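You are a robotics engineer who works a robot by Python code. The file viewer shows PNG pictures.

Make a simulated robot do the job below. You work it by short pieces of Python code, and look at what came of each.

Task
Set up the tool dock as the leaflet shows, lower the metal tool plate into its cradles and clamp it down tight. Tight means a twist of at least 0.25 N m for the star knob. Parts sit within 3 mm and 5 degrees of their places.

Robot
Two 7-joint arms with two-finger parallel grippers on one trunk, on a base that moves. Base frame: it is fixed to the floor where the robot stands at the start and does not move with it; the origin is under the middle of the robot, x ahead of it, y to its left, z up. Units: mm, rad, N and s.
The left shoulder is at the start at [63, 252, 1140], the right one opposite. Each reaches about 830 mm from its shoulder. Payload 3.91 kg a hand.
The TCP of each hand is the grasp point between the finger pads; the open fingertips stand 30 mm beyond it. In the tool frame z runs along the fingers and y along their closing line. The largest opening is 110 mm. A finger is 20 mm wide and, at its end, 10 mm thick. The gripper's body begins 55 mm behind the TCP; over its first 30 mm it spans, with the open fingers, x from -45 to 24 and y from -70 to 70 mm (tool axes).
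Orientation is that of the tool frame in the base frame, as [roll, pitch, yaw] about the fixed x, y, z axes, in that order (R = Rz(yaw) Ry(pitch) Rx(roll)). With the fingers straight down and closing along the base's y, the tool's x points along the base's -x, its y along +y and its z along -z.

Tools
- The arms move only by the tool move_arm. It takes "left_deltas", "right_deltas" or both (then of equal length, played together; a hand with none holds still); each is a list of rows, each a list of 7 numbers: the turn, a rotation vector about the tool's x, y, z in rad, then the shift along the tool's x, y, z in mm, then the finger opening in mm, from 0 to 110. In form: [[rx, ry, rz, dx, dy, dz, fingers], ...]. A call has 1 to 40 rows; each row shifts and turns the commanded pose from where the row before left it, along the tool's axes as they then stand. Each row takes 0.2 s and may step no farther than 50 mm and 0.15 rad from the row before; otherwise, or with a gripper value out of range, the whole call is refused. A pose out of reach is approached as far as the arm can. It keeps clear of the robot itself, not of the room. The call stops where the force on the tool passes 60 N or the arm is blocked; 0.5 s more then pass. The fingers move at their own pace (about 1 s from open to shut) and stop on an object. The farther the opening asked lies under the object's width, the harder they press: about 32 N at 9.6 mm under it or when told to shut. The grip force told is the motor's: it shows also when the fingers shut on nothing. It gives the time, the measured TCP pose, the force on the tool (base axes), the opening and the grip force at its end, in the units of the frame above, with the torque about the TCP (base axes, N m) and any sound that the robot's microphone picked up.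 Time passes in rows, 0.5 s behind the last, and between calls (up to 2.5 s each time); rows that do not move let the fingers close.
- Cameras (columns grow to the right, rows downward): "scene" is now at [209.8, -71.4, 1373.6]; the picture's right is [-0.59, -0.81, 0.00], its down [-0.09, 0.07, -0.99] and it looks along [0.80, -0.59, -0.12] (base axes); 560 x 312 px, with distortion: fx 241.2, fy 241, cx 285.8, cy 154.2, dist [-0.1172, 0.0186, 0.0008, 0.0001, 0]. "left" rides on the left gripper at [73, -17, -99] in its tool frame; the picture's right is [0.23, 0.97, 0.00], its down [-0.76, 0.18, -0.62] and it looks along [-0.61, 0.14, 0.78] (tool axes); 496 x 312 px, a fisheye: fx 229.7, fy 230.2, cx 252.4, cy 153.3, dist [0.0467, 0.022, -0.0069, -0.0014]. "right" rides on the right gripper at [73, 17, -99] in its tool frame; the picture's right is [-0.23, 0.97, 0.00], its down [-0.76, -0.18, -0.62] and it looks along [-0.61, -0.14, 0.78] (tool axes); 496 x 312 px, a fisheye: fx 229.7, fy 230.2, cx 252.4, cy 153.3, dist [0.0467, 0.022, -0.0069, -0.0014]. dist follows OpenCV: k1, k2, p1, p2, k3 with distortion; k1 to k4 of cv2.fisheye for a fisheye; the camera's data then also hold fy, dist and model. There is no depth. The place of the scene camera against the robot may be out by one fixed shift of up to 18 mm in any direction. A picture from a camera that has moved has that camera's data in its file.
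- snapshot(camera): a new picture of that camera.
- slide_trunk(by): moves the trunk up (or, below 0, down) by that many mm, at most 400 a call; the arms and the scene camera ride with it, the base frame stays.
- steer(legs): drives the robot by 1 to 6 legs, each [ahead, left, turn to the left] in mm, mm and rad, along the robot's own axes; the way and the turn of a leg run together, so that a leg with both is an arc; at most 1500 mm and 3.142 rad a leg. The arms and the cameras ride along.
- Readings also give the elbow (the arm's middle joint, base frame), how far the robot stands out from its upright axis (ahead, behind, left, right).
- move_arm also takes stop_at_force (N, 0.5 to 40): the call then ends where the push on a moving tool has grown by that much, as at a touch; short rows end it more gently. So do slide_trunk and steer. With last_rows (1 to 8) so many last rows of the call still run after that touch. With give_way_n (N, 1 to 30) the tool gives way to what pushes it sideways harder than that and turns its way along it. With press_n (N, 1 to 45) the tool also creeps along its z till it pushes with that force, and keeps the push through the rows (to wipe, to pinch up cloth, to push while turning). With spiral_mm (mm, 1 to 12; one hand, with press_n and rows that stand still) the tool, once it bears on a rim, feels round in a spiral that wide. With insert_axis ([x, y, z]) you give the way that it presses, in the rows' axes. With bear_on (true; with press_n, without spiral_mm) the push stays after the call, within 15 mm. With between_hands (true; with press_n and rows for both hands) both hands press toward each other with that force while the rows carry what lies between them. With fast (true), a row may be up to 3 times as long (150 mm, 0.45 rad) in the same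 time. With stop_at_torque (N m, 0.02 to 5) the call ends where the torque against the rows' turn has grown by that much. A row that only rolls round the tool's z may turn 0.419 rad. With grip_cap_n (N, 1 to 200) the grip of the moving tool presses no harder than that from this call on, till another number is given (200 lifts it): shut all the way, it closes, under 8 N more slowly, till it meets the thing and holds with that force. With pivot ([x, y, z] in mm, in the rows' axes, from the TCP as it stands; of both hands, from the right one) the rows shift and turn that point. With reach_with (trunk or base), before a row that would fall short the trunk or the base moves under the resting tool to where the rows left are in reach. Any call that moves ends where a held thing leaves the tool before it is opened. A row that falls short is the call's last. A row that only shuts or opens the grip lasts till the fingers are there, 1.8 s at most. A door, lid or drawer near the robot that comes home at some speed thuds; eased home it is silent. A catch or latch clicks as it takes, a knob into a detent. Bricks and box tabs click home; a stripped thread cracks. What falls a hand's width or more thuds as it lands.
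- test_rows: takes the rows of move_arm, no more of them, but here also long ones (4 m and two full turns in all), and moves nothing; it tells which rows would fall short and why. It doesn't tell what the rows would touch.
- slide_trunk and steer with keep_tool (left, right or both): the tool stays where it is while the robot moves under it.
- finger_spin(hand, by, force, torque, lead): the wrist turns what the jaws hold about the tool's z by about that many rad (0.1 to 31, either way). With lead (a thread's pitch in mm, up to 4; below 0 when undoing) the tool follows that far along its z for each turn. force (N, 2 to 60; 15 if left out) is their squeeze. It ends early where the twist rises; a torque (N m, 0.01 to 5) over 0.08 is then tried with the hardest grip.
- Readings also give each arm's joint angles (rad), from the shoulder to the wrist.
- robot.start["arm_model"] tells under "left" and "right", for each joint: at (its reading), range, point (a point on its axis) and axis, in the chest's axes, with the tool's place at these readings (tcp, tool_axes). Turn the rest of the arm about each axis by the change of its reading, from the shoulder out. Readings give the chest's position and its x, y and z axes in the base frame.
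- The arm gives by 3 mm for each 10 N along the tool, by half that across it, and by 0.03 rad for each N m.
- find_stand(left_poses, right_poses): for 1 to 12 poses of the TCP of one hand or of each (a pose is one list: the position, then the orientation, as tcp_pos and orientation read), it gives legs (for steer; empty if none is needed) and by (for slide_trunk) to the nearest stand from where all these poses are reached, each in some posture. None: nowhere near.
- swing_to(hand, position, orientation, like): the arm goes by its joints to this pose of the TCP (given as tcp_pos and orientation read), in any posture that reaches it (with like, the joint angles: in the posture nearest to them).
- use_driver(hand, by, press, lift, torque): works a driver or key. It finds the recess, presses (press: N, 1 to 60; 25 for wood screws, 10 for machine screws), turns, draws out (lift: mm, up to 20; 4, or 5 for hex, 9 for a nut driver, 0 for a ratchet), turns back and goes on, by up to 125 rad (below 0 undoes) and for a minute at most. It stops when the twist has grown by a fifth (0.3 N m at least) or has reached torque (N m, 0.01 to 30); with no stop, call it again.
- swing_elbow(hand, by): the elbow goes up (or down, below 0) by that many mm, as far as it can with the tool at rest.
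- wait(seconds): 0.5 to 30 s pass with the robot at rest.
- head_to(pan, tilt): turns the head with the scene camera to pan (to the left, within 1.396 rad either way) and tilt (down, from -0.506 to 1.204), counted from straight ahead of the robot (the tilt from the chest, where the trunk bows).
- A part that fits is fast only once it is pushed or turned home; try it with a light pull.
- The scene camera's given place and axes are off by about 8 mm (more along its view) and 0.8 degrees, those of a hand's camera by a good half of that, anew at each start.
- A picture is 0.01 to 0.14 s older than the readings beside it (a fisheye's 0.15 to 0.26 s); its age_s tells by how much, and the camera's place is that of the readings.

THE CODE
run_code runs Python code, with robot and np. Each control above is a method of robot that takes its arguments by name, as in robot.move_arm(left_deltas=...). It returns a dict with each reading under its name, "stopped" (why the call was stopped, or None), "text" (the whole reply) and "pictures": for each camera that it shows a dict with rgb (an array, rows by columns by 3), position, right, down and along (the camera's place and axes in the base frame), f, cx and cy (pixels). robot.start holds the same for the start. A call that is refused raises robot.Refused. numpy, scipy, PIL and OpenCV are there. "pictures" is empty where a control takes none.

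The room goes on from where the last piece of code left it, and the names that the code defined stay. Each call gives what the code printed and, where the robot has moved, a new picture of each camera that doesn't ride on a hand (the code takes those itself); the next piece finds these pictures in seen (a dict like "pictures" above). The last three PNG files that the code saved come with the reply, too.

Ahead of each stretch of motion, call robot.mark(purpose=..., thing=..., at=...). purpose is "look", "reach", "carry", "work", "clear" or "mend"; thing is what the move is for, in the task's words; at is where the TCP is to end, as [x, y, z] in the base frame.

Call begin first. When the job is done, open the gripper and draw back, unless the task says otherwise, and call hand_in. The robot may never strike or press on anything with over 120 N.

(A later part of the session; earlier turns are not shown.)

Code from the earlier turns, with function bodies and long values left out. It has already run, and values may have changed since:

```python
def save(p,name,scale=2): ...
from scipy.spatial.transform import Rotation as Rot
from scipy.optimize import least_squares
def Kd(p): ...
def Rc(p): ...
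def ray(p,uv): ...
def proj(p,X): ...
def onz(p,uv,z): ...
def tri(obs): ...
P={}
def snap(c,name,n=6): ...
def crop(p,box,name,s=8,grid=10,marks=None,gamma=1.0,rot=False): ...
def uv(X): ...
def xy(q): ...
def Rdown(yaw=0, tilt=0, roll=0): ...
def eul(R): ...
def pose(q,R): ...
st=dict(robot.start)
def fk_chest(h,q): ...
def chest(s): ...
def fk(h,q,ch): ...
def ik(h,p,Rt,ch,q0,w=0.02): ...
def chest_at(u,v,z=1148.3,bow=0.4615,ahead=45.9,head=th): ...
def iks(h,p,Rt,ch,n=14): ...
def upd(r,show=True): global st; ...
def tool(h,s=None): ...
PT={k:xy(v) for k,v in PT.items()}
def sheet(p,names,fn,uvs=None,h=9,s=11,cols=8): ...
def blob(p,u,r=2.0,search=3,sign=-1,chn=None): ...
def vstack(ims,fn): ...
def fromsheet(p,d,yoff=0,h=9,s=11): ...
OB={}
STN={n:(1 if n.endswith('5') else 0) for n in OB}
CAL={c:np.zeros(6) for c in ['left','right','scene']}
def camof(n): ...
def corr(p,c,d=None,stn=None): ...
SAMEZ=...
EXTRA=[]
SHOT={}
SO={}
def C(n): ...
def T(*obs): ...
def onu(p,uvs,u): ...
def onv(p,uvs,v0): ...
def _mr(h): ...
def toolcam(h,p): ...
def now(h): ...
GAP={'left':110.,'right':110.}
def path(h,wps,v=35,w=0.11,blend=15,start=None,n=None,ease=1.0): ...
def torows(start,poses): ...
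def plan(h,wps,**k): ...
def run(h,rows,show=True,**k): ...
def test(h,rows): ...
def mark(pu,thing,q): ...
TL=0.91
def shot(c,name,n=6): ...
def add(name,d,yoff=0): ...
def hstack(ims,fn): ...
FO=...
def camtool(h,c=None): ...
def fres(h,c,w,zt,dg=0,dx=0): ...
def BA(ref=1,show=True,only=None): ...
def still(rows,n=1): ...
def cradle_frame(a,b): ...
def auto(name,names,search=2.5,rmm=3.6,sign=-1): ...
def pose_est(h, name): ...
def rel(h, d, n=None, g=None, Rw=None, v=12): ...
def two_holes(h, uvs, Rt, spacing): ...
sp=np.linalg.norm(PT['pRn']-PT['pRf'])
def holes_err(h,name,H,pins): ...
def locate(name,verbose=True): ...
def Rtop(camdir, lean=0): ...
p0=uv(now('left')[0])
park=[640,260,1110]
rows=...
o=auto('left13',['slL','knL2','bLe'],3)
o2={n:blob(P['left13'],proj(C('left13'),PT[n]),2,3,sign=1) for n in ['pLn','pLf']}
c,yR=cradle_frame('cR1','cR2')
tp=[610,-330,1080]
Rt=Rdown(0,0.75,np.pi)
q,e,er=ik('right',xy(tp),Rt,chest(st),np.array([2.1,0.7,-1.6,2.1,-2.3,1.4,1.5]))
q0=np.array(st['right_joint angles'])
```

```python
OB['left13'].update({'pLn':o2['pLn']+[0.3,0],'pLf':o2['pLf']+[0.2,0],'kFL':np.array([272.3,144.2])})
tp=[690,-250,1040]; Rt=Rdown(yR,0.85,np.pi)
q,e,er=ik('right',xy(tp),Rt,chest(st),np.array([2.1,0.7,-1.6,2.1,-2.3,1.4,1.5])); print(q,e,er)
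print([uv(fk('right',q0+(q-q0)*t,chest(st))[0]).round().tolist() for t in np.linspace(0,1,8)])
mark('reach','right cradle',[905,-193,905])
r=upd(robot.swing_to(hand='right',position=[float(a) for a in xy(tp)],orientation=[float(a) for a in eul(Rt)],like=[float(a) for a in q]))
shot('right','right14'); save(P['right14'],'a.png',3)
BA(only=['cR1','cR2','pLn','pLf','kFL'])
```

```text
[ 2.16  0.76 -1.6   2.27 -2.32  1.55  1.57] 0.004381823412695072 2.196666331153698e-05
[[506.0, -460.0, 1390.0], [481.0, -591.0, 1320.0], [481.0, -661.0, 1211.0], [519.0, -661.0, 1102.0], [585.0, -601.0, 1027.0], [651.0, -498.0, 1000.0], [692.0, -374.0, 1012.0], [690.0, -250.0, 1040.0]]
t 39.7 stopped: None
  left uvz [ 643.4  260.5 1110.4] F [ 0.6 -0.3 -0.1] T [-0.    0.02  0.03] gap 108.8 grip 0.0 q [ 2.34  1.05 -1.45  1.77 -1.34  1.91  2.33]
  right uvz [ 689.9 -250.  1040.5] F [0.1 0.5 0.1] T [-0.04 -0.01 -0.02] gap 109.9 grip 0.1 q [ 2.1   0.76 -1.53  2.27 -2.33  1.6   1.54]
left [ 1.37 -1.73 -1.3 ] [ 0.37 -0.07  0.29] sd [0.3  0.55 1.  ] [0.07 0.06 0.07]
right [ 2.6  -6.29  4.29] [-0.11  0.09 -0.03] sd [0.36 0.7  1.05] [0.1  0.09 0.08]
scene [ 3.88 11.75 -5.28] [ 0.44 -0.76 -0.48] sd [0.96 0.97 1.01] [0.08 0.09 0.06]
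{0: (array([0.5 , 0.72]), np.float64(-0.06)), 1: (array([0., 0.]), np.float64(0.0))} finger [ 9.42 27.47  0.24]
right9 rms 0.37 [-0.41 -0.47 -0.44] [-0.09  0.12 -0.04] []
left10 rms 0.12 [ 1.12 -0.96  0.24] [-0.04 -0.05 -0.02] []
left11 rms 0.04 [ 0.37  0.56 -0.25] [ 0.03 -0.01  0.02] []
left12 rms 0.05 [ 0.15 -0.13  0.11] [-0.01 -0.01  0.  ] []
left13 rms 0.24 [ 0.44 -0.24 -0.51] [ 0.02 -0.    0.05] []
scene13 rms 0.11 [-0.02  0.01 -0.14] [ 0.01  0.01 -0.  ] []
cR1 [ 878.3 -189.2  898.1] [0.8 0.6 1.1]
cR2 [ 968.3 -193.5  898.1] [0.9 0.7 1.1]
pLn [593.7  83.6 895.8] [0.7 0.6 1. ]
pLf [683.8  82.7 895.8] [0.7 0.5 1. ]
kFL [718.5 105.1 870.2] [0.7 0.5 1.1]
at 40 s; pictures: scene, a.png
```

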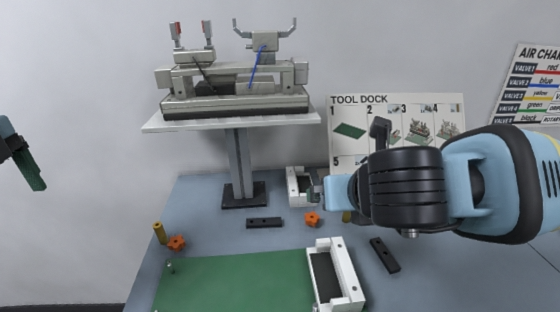

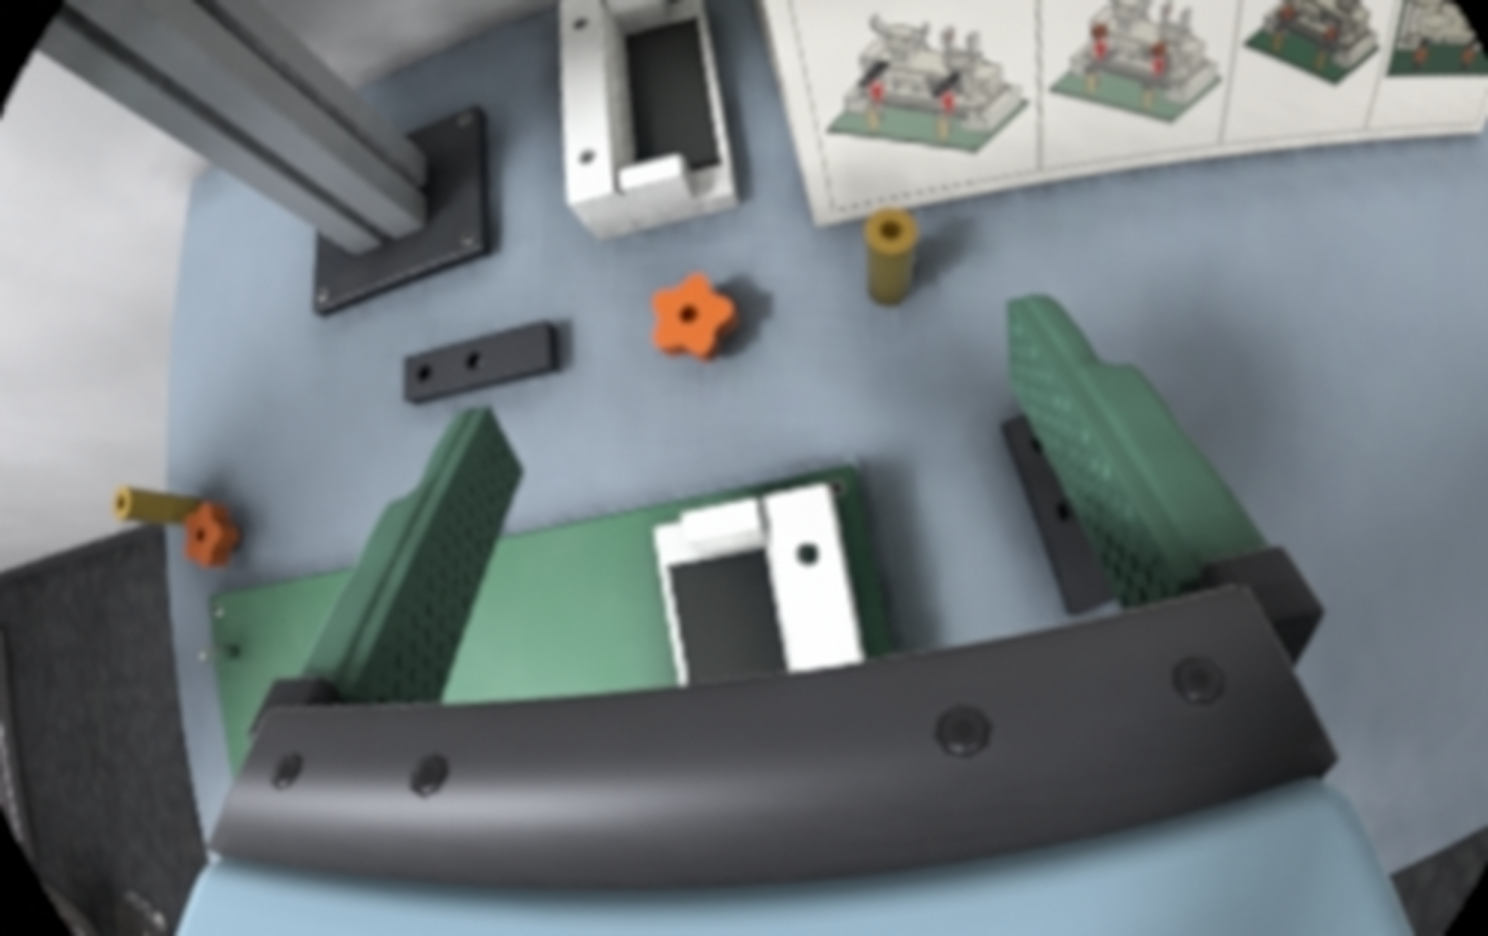

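```python
o=auto('right14',['slR','slL','knR','knL2','bLm','bLe','cR1','cR2'],3.5)
sheet(C('right14'),list(o)+['kFR','kFL','pLf','s1','s3'],'c.png',uvs=o)
BA(only=['cR1','cR2','pLn','pLf'])
c,yR=cradle_frame('cR1','cR2'); RR=Rdown(yR,TL,np.pi)
e1=np.array([np.cos(yR),np.sin(yR),0]); e2=np.array([-np.sin(yR),np.cos(yR),0])
g=c-18.5*e1-2.4*e2; g[2]=c[2]+4; print(g,np.degrees(yR))
rows=plan('right',[([745,-205,965],RR,70),([800,-190,936],RR,55),(g+[-15,0.7,33],RR,50),(g+[0,0,20],RR,50)],v=38,blend=12)
test('right',rows)
r=run('right',still(rows))
shot('right','right15')
crop(P['right15'],(120,0,380,230),'a.png',5,10,marks=proj(C('right15'),[PT['cR1'],PT['cR2']]))
```

```text
left [ 1.19 -2.16 -1.75] [ 0.38 -0.05  0.27] sd [0.3  0.55 0.98] [0.07 0.06 0.07]
right [ 2.84 -7.4   4.04] [-0.37  0.12 -0.05] sd [0.34 0.67 1.01] [0.09 0.07 0.08]
scene [ 3.87 12.   -5.21] [ 0.54 -0.82 -0.49] sd [0.95 0.96 1.01] [0.08 0.09 0.06]
{0: (array([0.56, 0.79]), np.float64(-0.05)), 1: (array([0., 0.]), np.float64(0.0))} finger [ 9.49 28.34  0.58]
left10 rms 0.13 [ 1.43 -0.71  0.25] [-0.03 -0.06  0.  ] []
left11 rms 0.06 [ 0.72  0.77 -0.24] [ 0.03 -0.02  0.03] []
left12 rms 0.05 [0.5  0.08 0.13] [-0.   -0.02  0.01] []
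left13 rms 0.31 [ 0.73 -0.47 -0.24] [-0.02 -0.02  0.06] []
scene13 rms 0.12 [ 0.01  0.08 -0.18] [-0.    0.01  0.01] []
right14 rms 1.53 [-1.58 -2.26 -0.51] [0.01 0.2  0.01] [('slL', array([-1.8,  1.9])), ('knL2', array([-2.7, -4.6]))]
cR1 [ 878.8 -188.3  899.2] [0.7 0.5 1. ]
cR2 [ 968.9 -192.5  899.3] [0.8 0.6 1. ]
pLn [594.2  84.1 896.4] [0.7 0.5 1. ]
pLf [684.3  83.2 896.4] [0.7 0.5 1. ]
[ 905.25 -191.96  903.22] -2.6573612610774315
9 rows: every row is in reach
t 41.9 stopped: None
  >> right joints allow a turn about the tool's z of: [1.92, -4.887]
  left uvz [ 643.5  260.3 1109.9] F [-0.3 -0.1 -0.9] T [-0.    0.01 -0.01] gap 108.8 grip 0.1 q [ 2.33  1.05 -1.45  1.78 -1.35  1.9   2.32]
  right uvz [ 904.3 -191.1  922.9] F [-0.3  0.1  0.1] T [-0.01  0.01  0.  ] gap 49.9 grip 0.1 q [ 1.89  0.32 -1.65  1.28 -2.56  1.05  1.34]
at 42 s; pictures: scene, c.png, a.png
```

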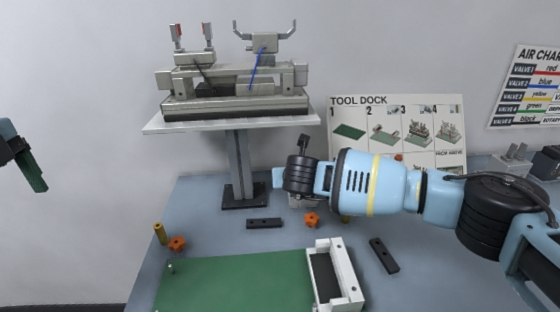

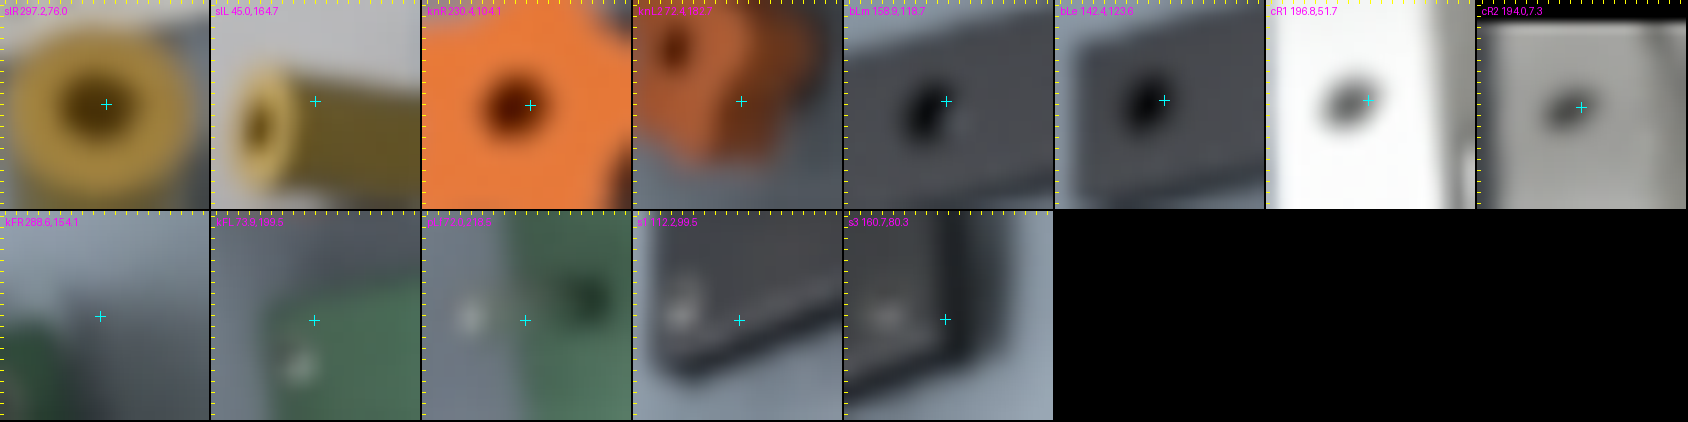

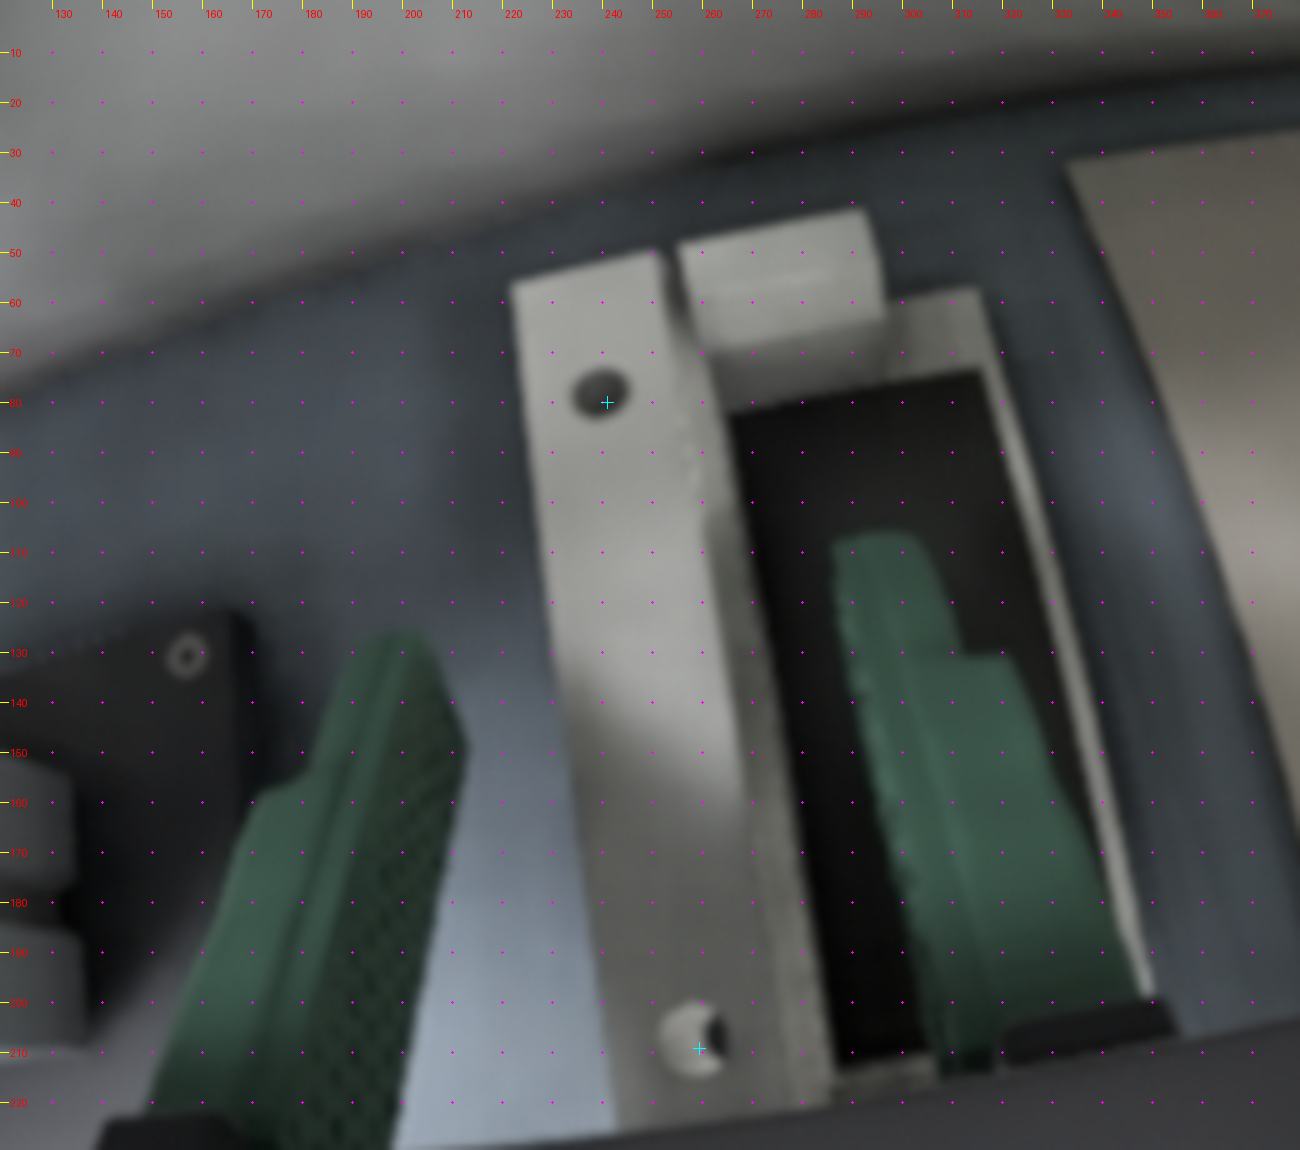

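```python
import inspect
OB['right14']={'slR':blob(P['right14'],(296.5,76),2.5,1.5),'knR':blob(P['right14'],(229.2,104),2.5,1.5),'bLm':blob(P['right14'],(157.3,119.7),2,1.5),'bLe':blob(P['right14'],(141,124),2,1.5),'cR1':blob(P['right14'],(195.2,52),2,1.5),'cR2':blob(P['right14'],(192.8,7.5),1.6,1.5),'slL':np.array([40,167]),'knL2':np.array([66.3,178]),'pLf':np.array([68.2,218.3]),'kFL':np.array([69.7,197.8])}
OB['right15']={'cR1':np.array([258.5,207.4]),'cR2':np.array([239.6,78.2])}
LOOSE={'right14':4.,'left6':2.}
def BA(ref=1,show=True,only=None,last=4):
    names=[n for n in PT if sum(n in o for o in OB.values())>0 or n=='_f']; shots=list(OB); stns=sorted(set(STN[s] for s in shots)-{ref})
    x0=np.concatenate([CAL[c] for c in CAL]+[SHOT.get(s,np.zeros(6)) for s in shots]+[SO.get(s,np.zeros(3)) for s in stns]+[PT[n] for n in names])
    def unpack(x):
        cal={c:x[6*i:6*i+6] for i,c in enumerate(CAL)}; k=18
        sh={s:x[k+6*i:k+6*i+6] for i,s in enumerate(shots)}; k+=6*len(shots)
        so={s:x[k+3*i:k+3*i+3] for i,s in enumerate(stns)}; k+=3*len(stns); so[ref]=np.zeros(3)
        pt={n:x[k+3*i:k+3*i+3] for i,n in enumerate(names)}
        return cal,sh,so,pt
    cache={}; c2={}
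    def f(x,det=False):
        cal,sh,so,pt=unpack(x); res=[]; D={}
        for s in shots:
            ns=list(OB[s]); X=np.array([pt[n] for n in ns])
            key=(s,cal[camof(s)].tobytes(),sh[s].tobytes(),so[STN[s]].tobytes()); k2=key+(X.tobytes(),)
            if k2 not in c2:
                if key not in cache: cache[key]=corr(P[s],cal[camof(s)],sh[s],so[STN[s]])
                c2[k2]=np.atleast_2d(proj(cache[key],X))-np.array([OB[s][n] for n in ns])
            e=c2[k2]; D[s]=(ns,e)
            e=(e/0.3).ravel(); res.append(np.sign(e)*np.sqrt(2*4*(np.sqrt(1+e*e/4)-1)))
            res.append(sh[s]/np.array([.9]*3+[.0015]*3)/LOOSE.get(s,1))
        for c in cal: res.append(cal[c]/(np.array([10]*3+[.009]*3) if c=='scene' else np.array([3]*3+[.006]*3)))
        for s in stns: res.append(so[s]/np.array([3,3,.005]))
        for g in SAMEZ:
            z=np.array([pt[n][2] for n in g if n in pt]); 
            if len(z): res.append((z-z.mean())/0.2)
        w,zt,dg=pt['_f']; res.append([(w-10)/1,(zt-30)/3,dg/0.4])
        for h in FO:
            key=(h,cal[h].tobytes(),pt['_f'].tobytes())
            if key not in cache: cache[key]=fres(h,cal[h],w,zt,dg)/0.7
            res.append(cache[key])
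        for fn in EXTRA: res.append(np.atleast_1d(fn(cal,pt)))
        return D if det else np.concatenate(res)
    sc=np.concatenate([[1,1,1,.002,.002,.002]]*(3+len(shots))+[[1,1,.002]]*len(stns)+[[1,1,1]]*len(names))
    s=least_squares(f,x0,x_scale=sc,max_nfev=8)
    cal,sh,so,pt=unpack(s.x); CAL.update(cal); SHOT.update(sh); SO.update(so); PT.update(pt)
    cov=np.linalg.inv(s.jac.T@s.jac); sd=unpack(np.sqrt(np.diag(cov)))
    if show:
        for c in cal: print(c,cal[c][:3],np.degrees(cal[c][3:]))
        print({k:(v[:2],round(np.degrees(v[2]),2)) for k,v in so.items()},'finger',pt['_f'])
        for k,(ns,e) in list(f(s.x,True).items())[-last:]: print(k,'rms %.2f'%np.sqrt((e**2).mean()),uv(sh[k][:3]),np.degrees(sh[k][3:]),[(n,x.round(1)) for n,x in zip(ns,e) if np.abs(x).max()>0.8])
        for n in names:
            if n!='_f' and (only is None or n in only): print(n,uv(pt[n]).round(1),sd[3][n].round(1))
BA(only=['cR1','cR2','pLn','pLf'])
p,Rm=pose_est('right','right15'); c,yR=cradle_frame('cR1','cR2')
e1=np.array([np.cos(yR),np.sin(yR),0]); e2=np.array([-np.sin(yR),np.cos(yR),0])
g=c-17*e1-2.4*e2; g[2]=c[2]+3.8
print(uv(p),g,g-uv(p),np.degrees(uv(Rot.from_matrix(Rdown(yR,TL,np.pi)@Rm.T).as_rotvec())))
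```

```text
left [ 1.24 -1.76 -1.78] [ 0.4  -0.05  0.27]
right [ 2.5  -6.62  4.35] [-0.22  0.16 -0.04]
scene [ 4.07 11.73 -5.5 ] [ 0.5  -0.82 -0.48]
{0: (array([0.35, 0.42]), np.float64(-0.03)), 1: (array([0., 0.]), np.float64(0.0))} finger [ 9.44 27.66  0.35]
left13 rms 0.24 [ 0.67 -0.19 -0.4 ] [ 0.   -0.01  0.06] []
scene13 rms 0.12 [-0.02  0.07 -0.07] [ 0.01  0.01 -0.  ] []
right14 rms 0.28 [ 1.95 -3.34 -1.8 ] [-0.31  0.66  0.17] []
right15 rms 0.11 [-1.01 -0.92 -0.85] [-0.02  0.04 -0.03] []
cR1 [ 878.7 -188.7  898.7] [0.8 0.5 1. ]
cR2 [ 968.8 -192.7  898.7] [0.8 0.5 1. ]
pLn [593.8  83.8 896. ] [0.7 0.6 1.1]
pLf [683.9  82.9 895.9] [0.7 0.5 1. ]
[ 904.57 -191.3   923.22] [ 906.65 -192.34  902.51] [  2.08  -1.04 -20.71] [ 0.26 -0.12  0.06]
at 42 s; pictures: none, as the robot has not moved
```

```python
r=run('right',rel('right',[2.1,-1.0,-20.5],n=4,Rw=xy([np.radians(0.2),0,0])),stop_at_force=4)
if r['stopped'] is None:
    r=run('right',[[0,0,0,0,0,0,0]])
shot('right','right16'); crop(P['right16'],(170,20,360,235),'a.png',5,10)
```

```text
t 43.1 stopped: None
  >> right joints allow a turn about the tool's z of: [1.92, -4.887]
  left uvz [ 643.4  260.4 1110. ] F [-0.6  0.5  0.1] T [-0.03 -0.   -0.04] gap 108.8 grip 0.0 q [ 2.33  1.05 -1.45  1.78 -1.35  1.9   2.32]
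  right uvz [ 906.4 -191.1  902.3] F [-0.4  0.1  1.4] T [-0.01 -0.02 -0.01] gap 49.9 grip 0.1 q [ 1.86  0.32 -1.65  1.25 -2.59  1.01  1.36]
t 44.0 stopped: None
  >> right joints allow a turn about the tool's z of: [1.92, -4.887]
  left uvz [ 643.2  260.2 1110. ] F [-0.6  0.   0. ] T [-0.   -0.04  0.03] gap 108.8 grip 0.1 q [ 2.33  1.05 -1.45  1.78 -1.35  1.9   2.32]
  right uvz [ 906.  -191.2  902.2] F [-0.1 -1.8  3.4] T [-0.02  0.08  0.08] gap 25.5 grip 32.4 q [ 1.86  0.32 -1.65  1.25 -2.6   1.01  1.36]
at 44 s; pictures: scene, a.png
```

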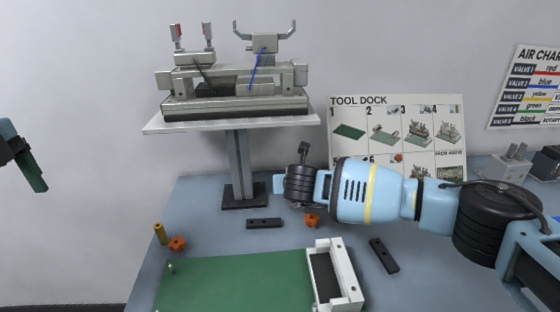

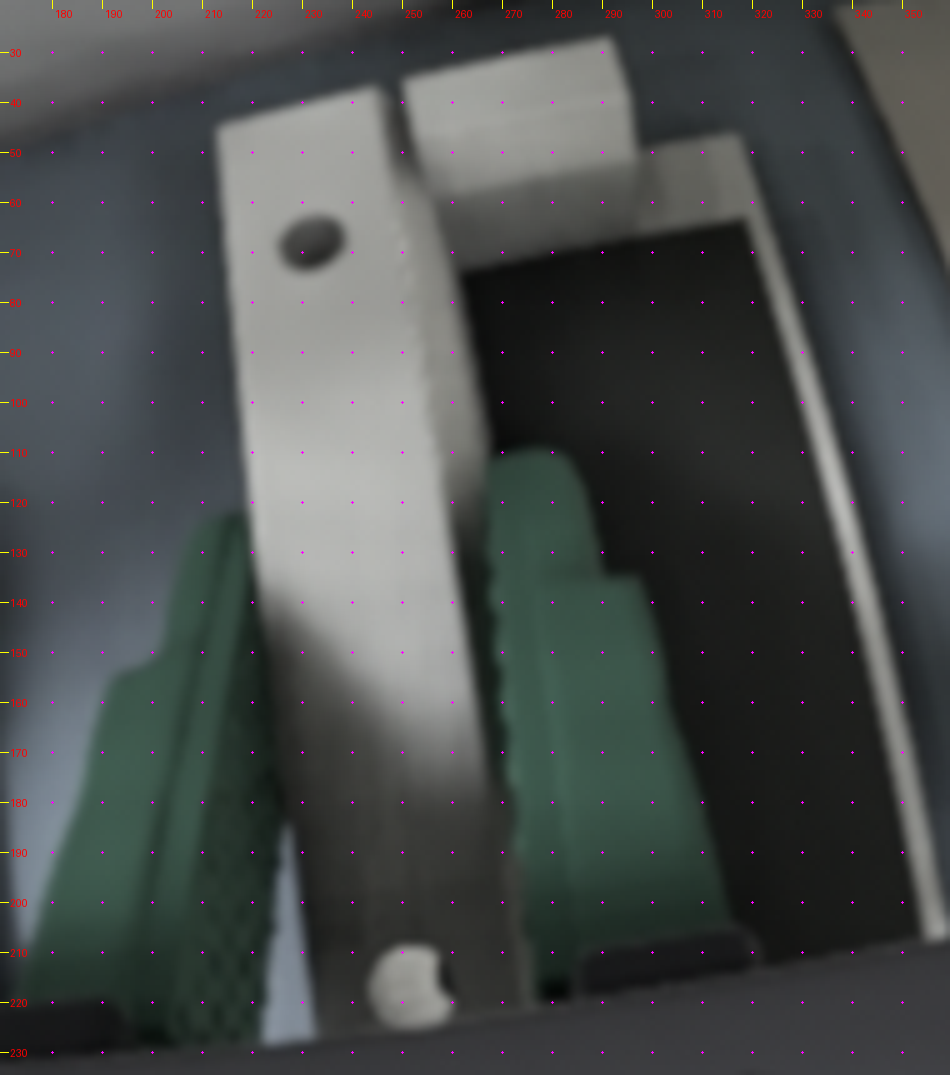

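```python
p,Rm=pose_est('right','right15'); RRg=Rot.from_rotvec(xy([np.radians(0.2),0,0])).as_matrix()@Rm
H2=two_holes('right',[(251.9,216.8),(231.9,68.1)],RRg,sp); rel2=uv(H2@RRg.T); print(rel2)
yaw_c=np.arctan2(*(rel2[1]-rel2[0])[[1,0]]); yp=cradle_frame('pLn','pLf')[1]; print(np.degrees([yaw_c,yp]))
RB3=Rot.from_euler('z',yp-yaw_c).as_matrix()@RRg
tgt=uv((PT['pLn']+PT['pLf'])/2-RB3@H2.mean(0)); print(tgt)
mark('carry','right cradle',[tgt[0],tgt[1],915])
p0=uv(now('right')[0])
rows=plan('right',[([p0[0],p0[1],937],RRg),([800,-185,939],RRg),([735,-140,985],RB3),([640,0,1005],RB3),([tgt[0],tgt[1],990],RB3),([tgt[0],tgt[1],949],RB3)],v=32,blend=10)
test('right',rows)
r=run('right',still(rows))
shot('right','right17'); shot('left','left17')
crop(P['right17'],(100,0,400,235),'a.png',5,10,marks=proj(C('right17'),[PT[n] for n in PT if n!='_f']))
crop(P['left17'],(160,110,330,220),'b.png',9,10,marks=proj(C('left17'),[PT[n] for n in ['pLn','pLf','slL','knL2']]))
```

```text
[[-30.3    3.81  -3.72]
 [ 59.63  -0.18  -3.72]]
[-2.54 -0.56]
[624.28  81.06 899.7 ]
19 rows: every row is in reach
t 48.3 stopped: None
  >> right joints allow a turn about the tool's z of: [1.396, 0.0]
  left uvz [ 643.7  260.3 1109.9] F [-0.1 -0.  -0.1] T [-0.05  0.03  0.03] gap 108.8 grip 0.1 q [ 2.33  1.05 -1.45  1.78 -1.35  1.91  2.32]
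  right uvz [623.8  80.5 946.9] F [ 0.5 -0.4 -2.8] T [ 0.05  0.04 -0.01] gap 25.5 grip 31.8 q [ 1.93 -0.29 -1.7   1.59 -2.53  1.78  1.86]
at 48 s; pictures: scene, a.png, b.png
```

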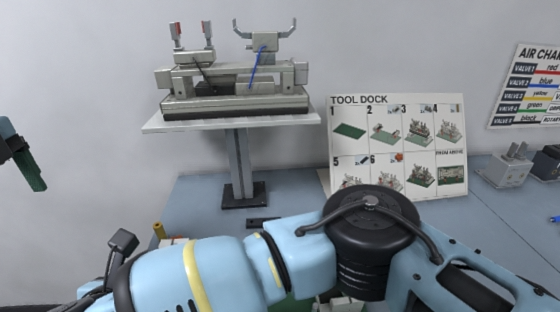

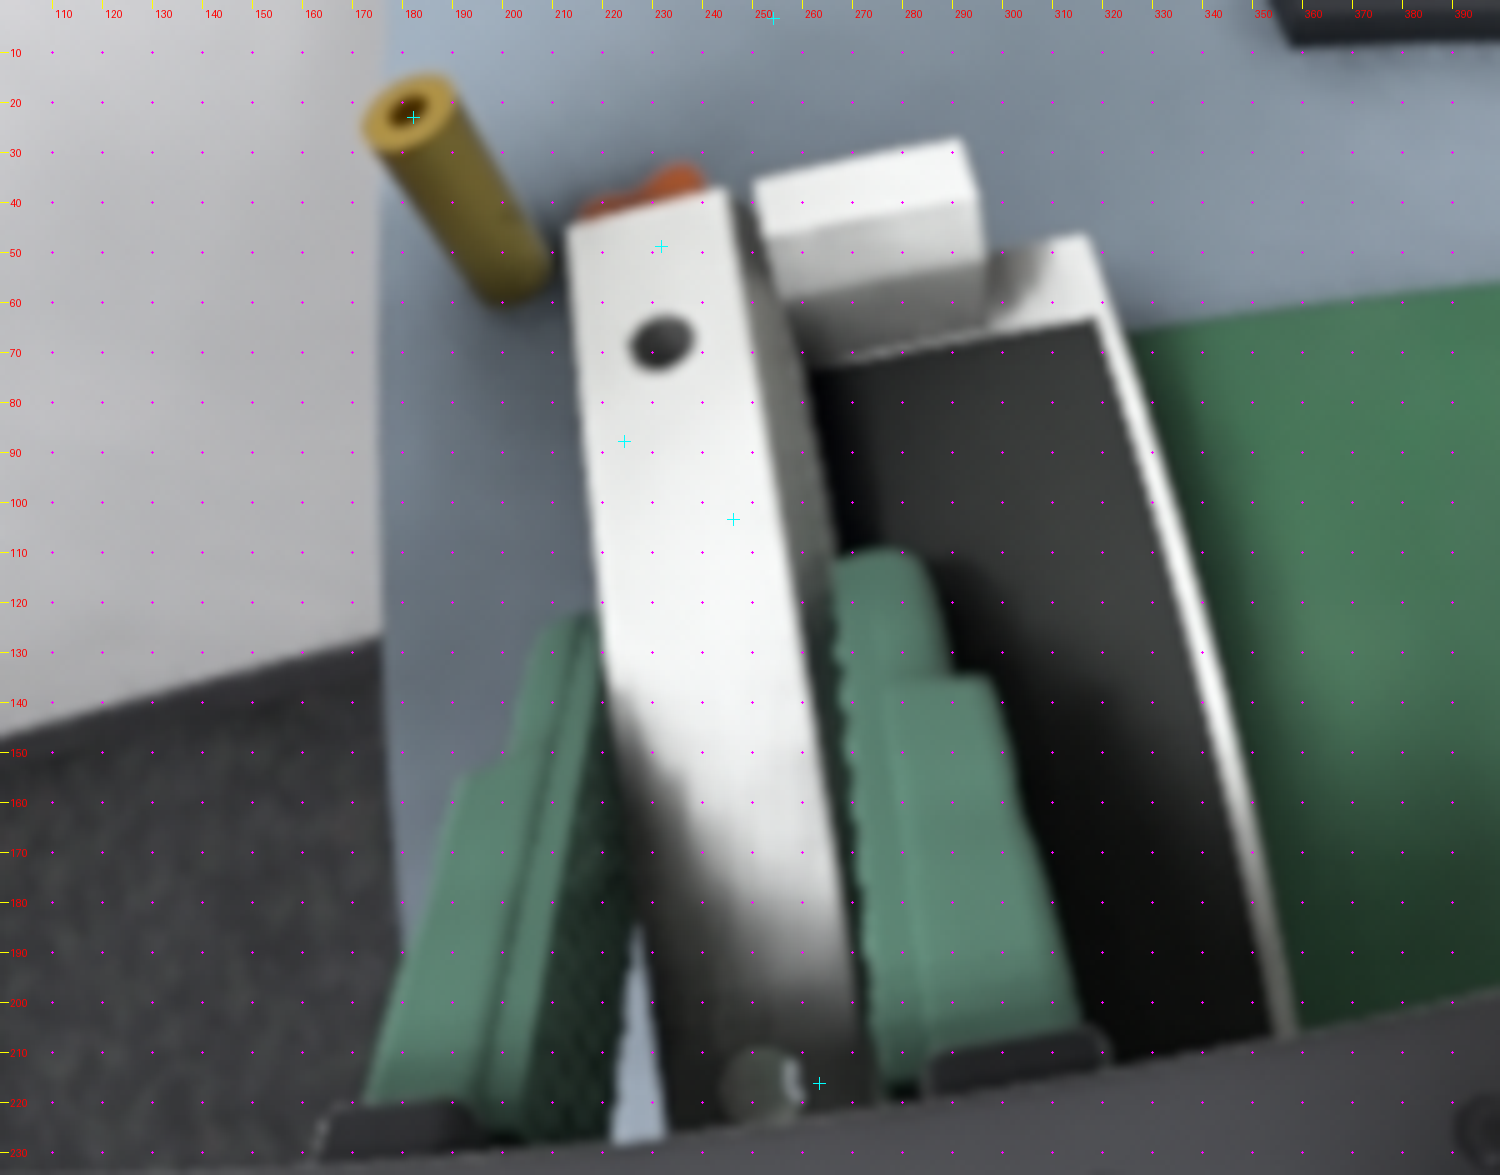

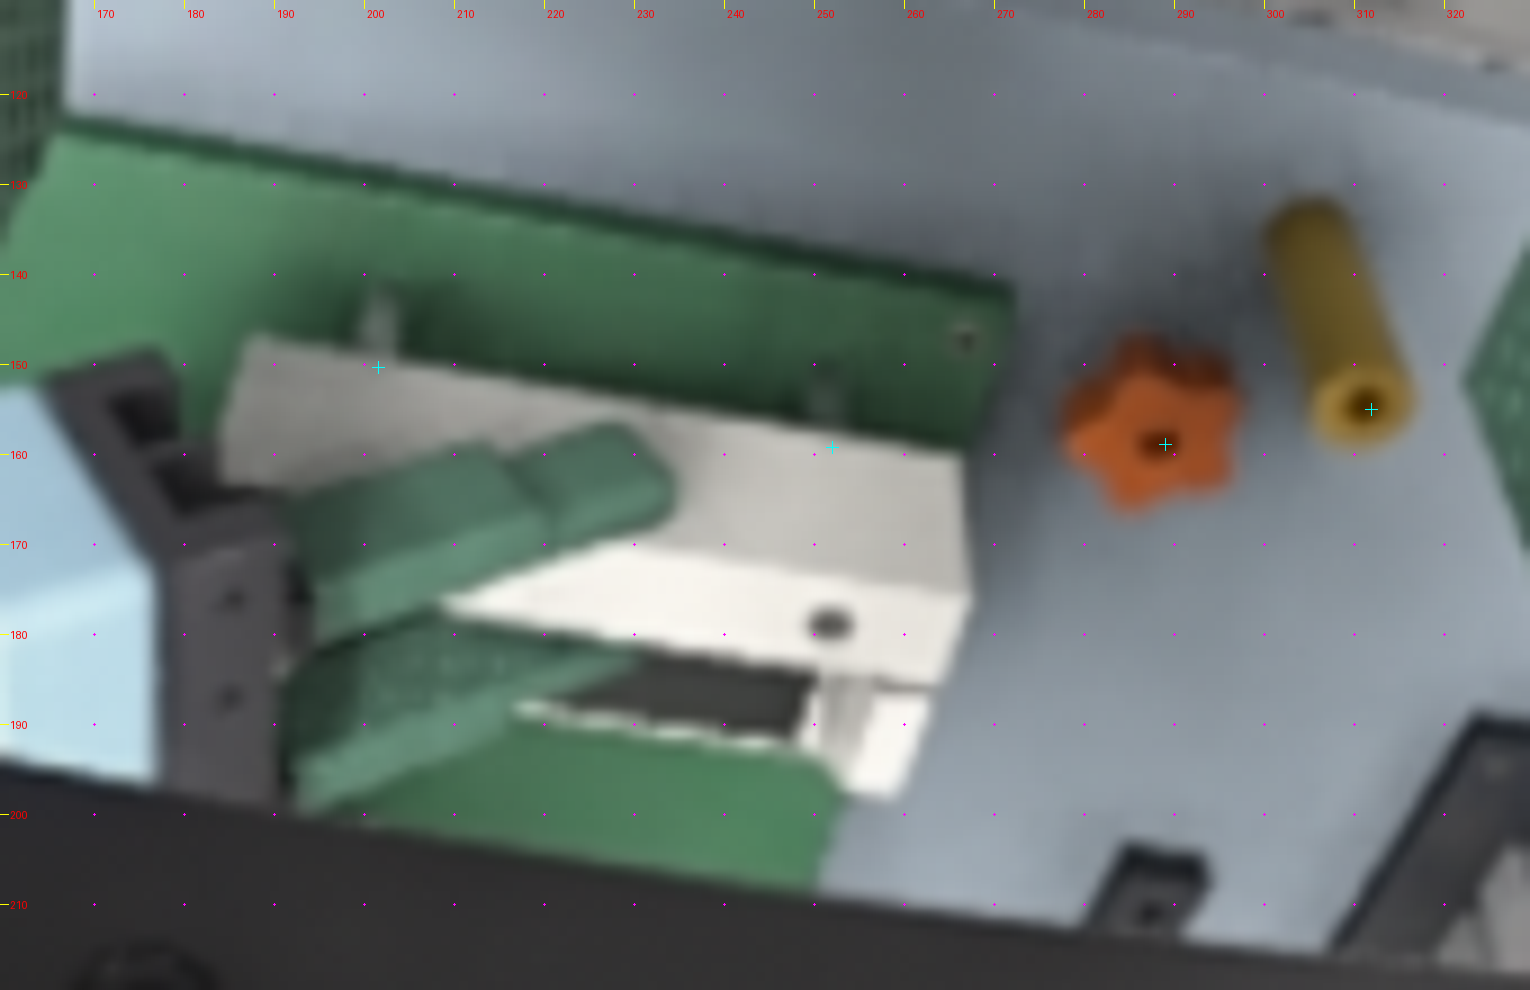

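```python
auto('left17',['slL','knL2','bLe'],1.5); OB['left17']['kFL']=np.array([272.1,143.8]); locate('left17')
auto('right17',['slL'],2); locate('right17')
d,yaw,Rm=holes_err('right','right17',H2,['pLn','pLf']); print('tilt',np.degrees(uv(Rot.from_matrix(Rm@RB3.T).as_rotvec())))
hl=blob(P['left17'],(251.8,178.9),2.2,1)
print('far hole',T(('left17',hl),('right17',(231.9,68.1))),'pin',uv(PT['pLf']))
print('left ray at z',uv(onz(C('left17'),hl,943.5)))
rr=C('right17'); print('board far edge',uv(onz(rr,[(325,65.6),(399,56.4)],870.3)), uv(PT['kFL']),uv(PT['kFR']))
```

```text
left17 shift [ 1.23 -0.16 -0.21] [-0.01 -0.04  0.03] res [-0.3 -0.  -0.1 -0.2  0.   0.   0.5  0.2]
right17 shift [-0.95 -0.6  -1.42] [-0.01  0.04 -0.  ] res [0.1 0.1]
tool [625.78  79.45 947.78] holes [[595.35, 82.3, 944.29], [685.35, 81.17, 943.64]] need [[-1.52, 1.52, -48.25], [-1.43, 1.77, -47.72]]
yaw need 0.1650544328386617
tilt [ 0.04  0.41 -0.17]
far hole (array([685.4,  81.2, 943.6]), [array([0., 0.]), array([-0.,  0.])]) pin [683.93  82.94 895.92]
left ray at z [685.36  81.07 943.5 ]
board far edge [[718.14   3.85 870.3 ]
 [716.59 -77.05 870.3 ]] [718.95 105.37 870.28] [ 715.85 -275.01  870.19]
at 48 s; pictures: none, as the robot has not moved
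```

```python
rows=rel('right',[-1.5,1.7,-3],n=1,Rw=xy(np.radians([0,-0.3,0.15])))+rel('right',[0,0,-35],n=8)
r=run('right',rows,stop_at_force=8)
shot('right','right18'); shot('left','left18')
crop(P['left18'],(160,110,330,220),'b.png',9,10)
```

```text
t 50.4 stopped: None
  >> right joints allow a turn about the tool's z of: [1.222, 0.0]
  left uvz [ 643.   260.1 1110.2] F [-0.1 -0.5 -0.5] T [-0.04 -0.02 -0.01] gap 108.8 grip 0.0 q [ 2.33  1.05 -1.45  1.78 -1.35  1.9   2.32]
  right uvz [621.5  83.3 915.3] F [-0.5  0.4  4.4] T [0.02 0.1  0.07] gap 25.5 grip 32.2 q [ 1.85 -0.3  -1.75  1.56 -2.61  1.75  1.88]
at 50 s; pictures: scene, b.png
```

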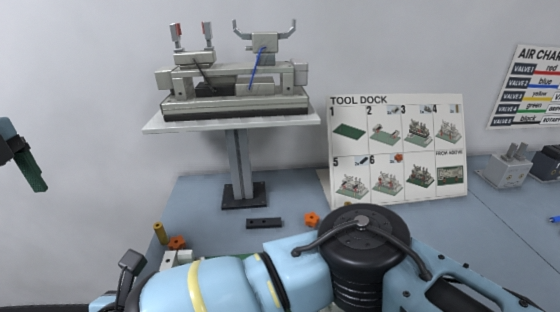

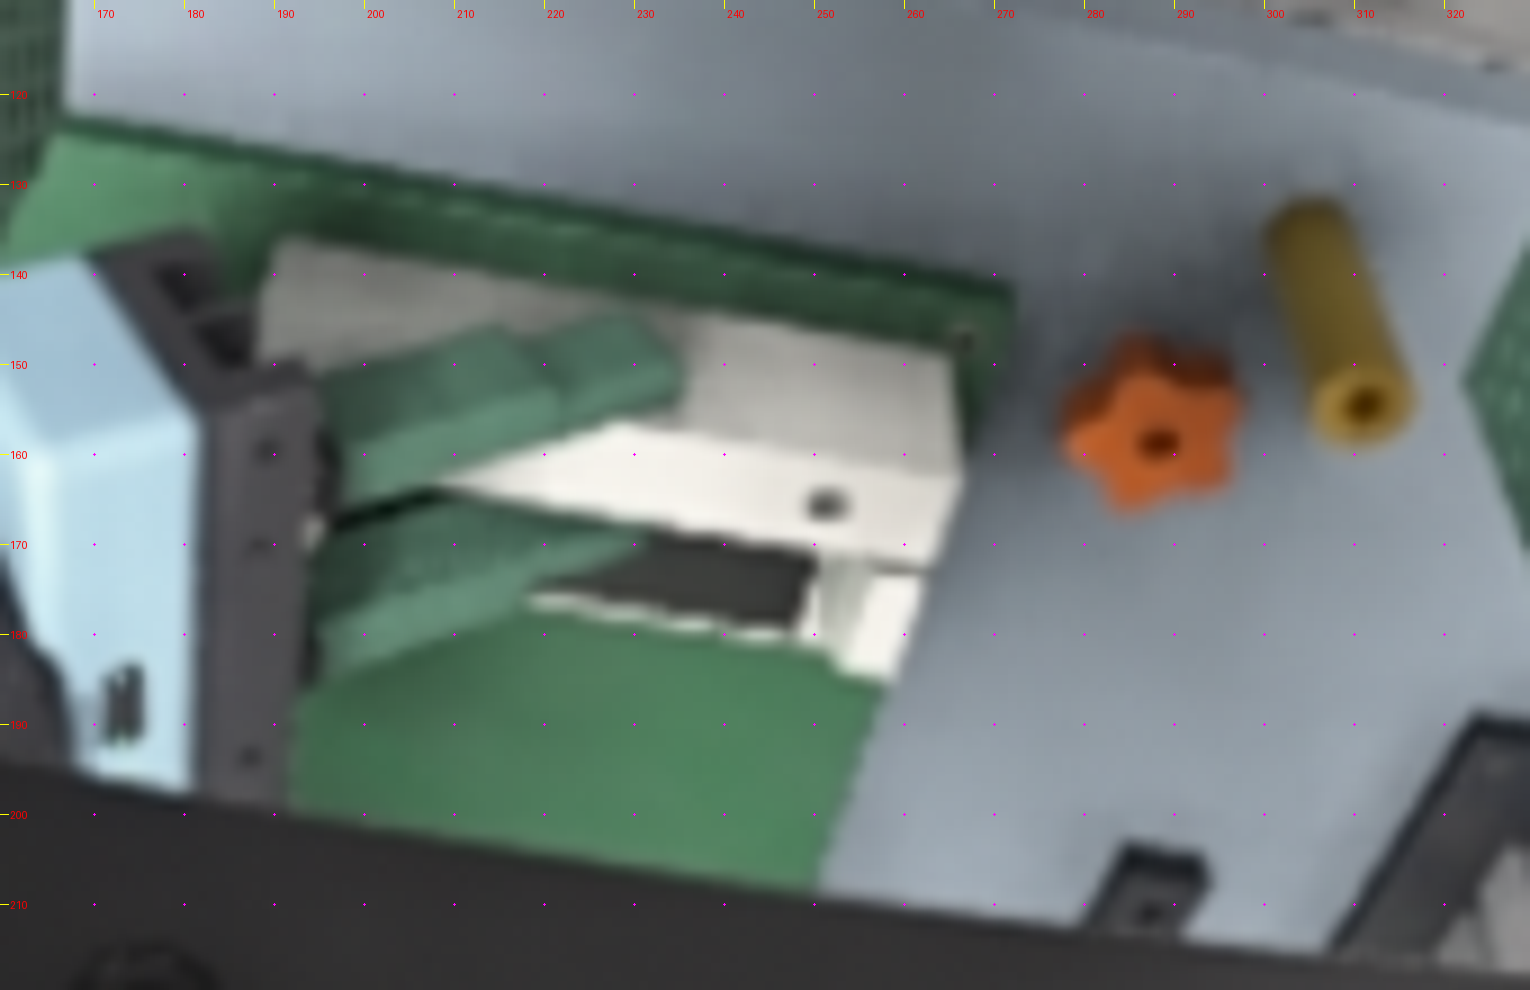

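```python
p0=uv(now('right')[0]); park=[640,-400,1060]
mark('clear','right cradle',park)
rows=rel('right',[0,0,4],n=1)+[[0,0,0,0,0,0,50]]; GAP['right']=50
rows2=plan('right',[(p0+[0,0,40],None,50),(p0+[15,-10,95],None,60),([660,-170,1060],Rdown(0,0.45,np.pi),80),(park,Rtop(-20),80)],v=45,w=0.14)
test('right',rows+rows2)
r=run('right',still(rows+rows2))
shot('left','left19'); shot('scene','scene19'); shot('right','right19')
save(P['right19'],'a.png',3); crop(P['scene19'],(130,160,420,312),'b.png',5,10)
```

```text
17 rows: every row is in reach
t 54.5 stopped: None
  >> right joints allow a turn about the tool's z of: [1.745, -4.189]
  left uvz [ 643.2  260.3 1110.1] F [0.3 0.3 0.3] T [ 0.   -0.02 -0.02] gap 108.8 grip 0.0 q [ 2.33  1.05 -1.45  1.78 -1.35  1.9   2.32]
  right uvz [ 644.8 -400.8 1062.3] F [0.1 0.7 0.1] T [-0.01 -0.02  0.03] gap 80.1 grip 0.1 q [ 2.13  1.02 -1.34  1.88 -1.42  1.86  1.24]
at 55 s; pictures: scene, a.png, b.png
```

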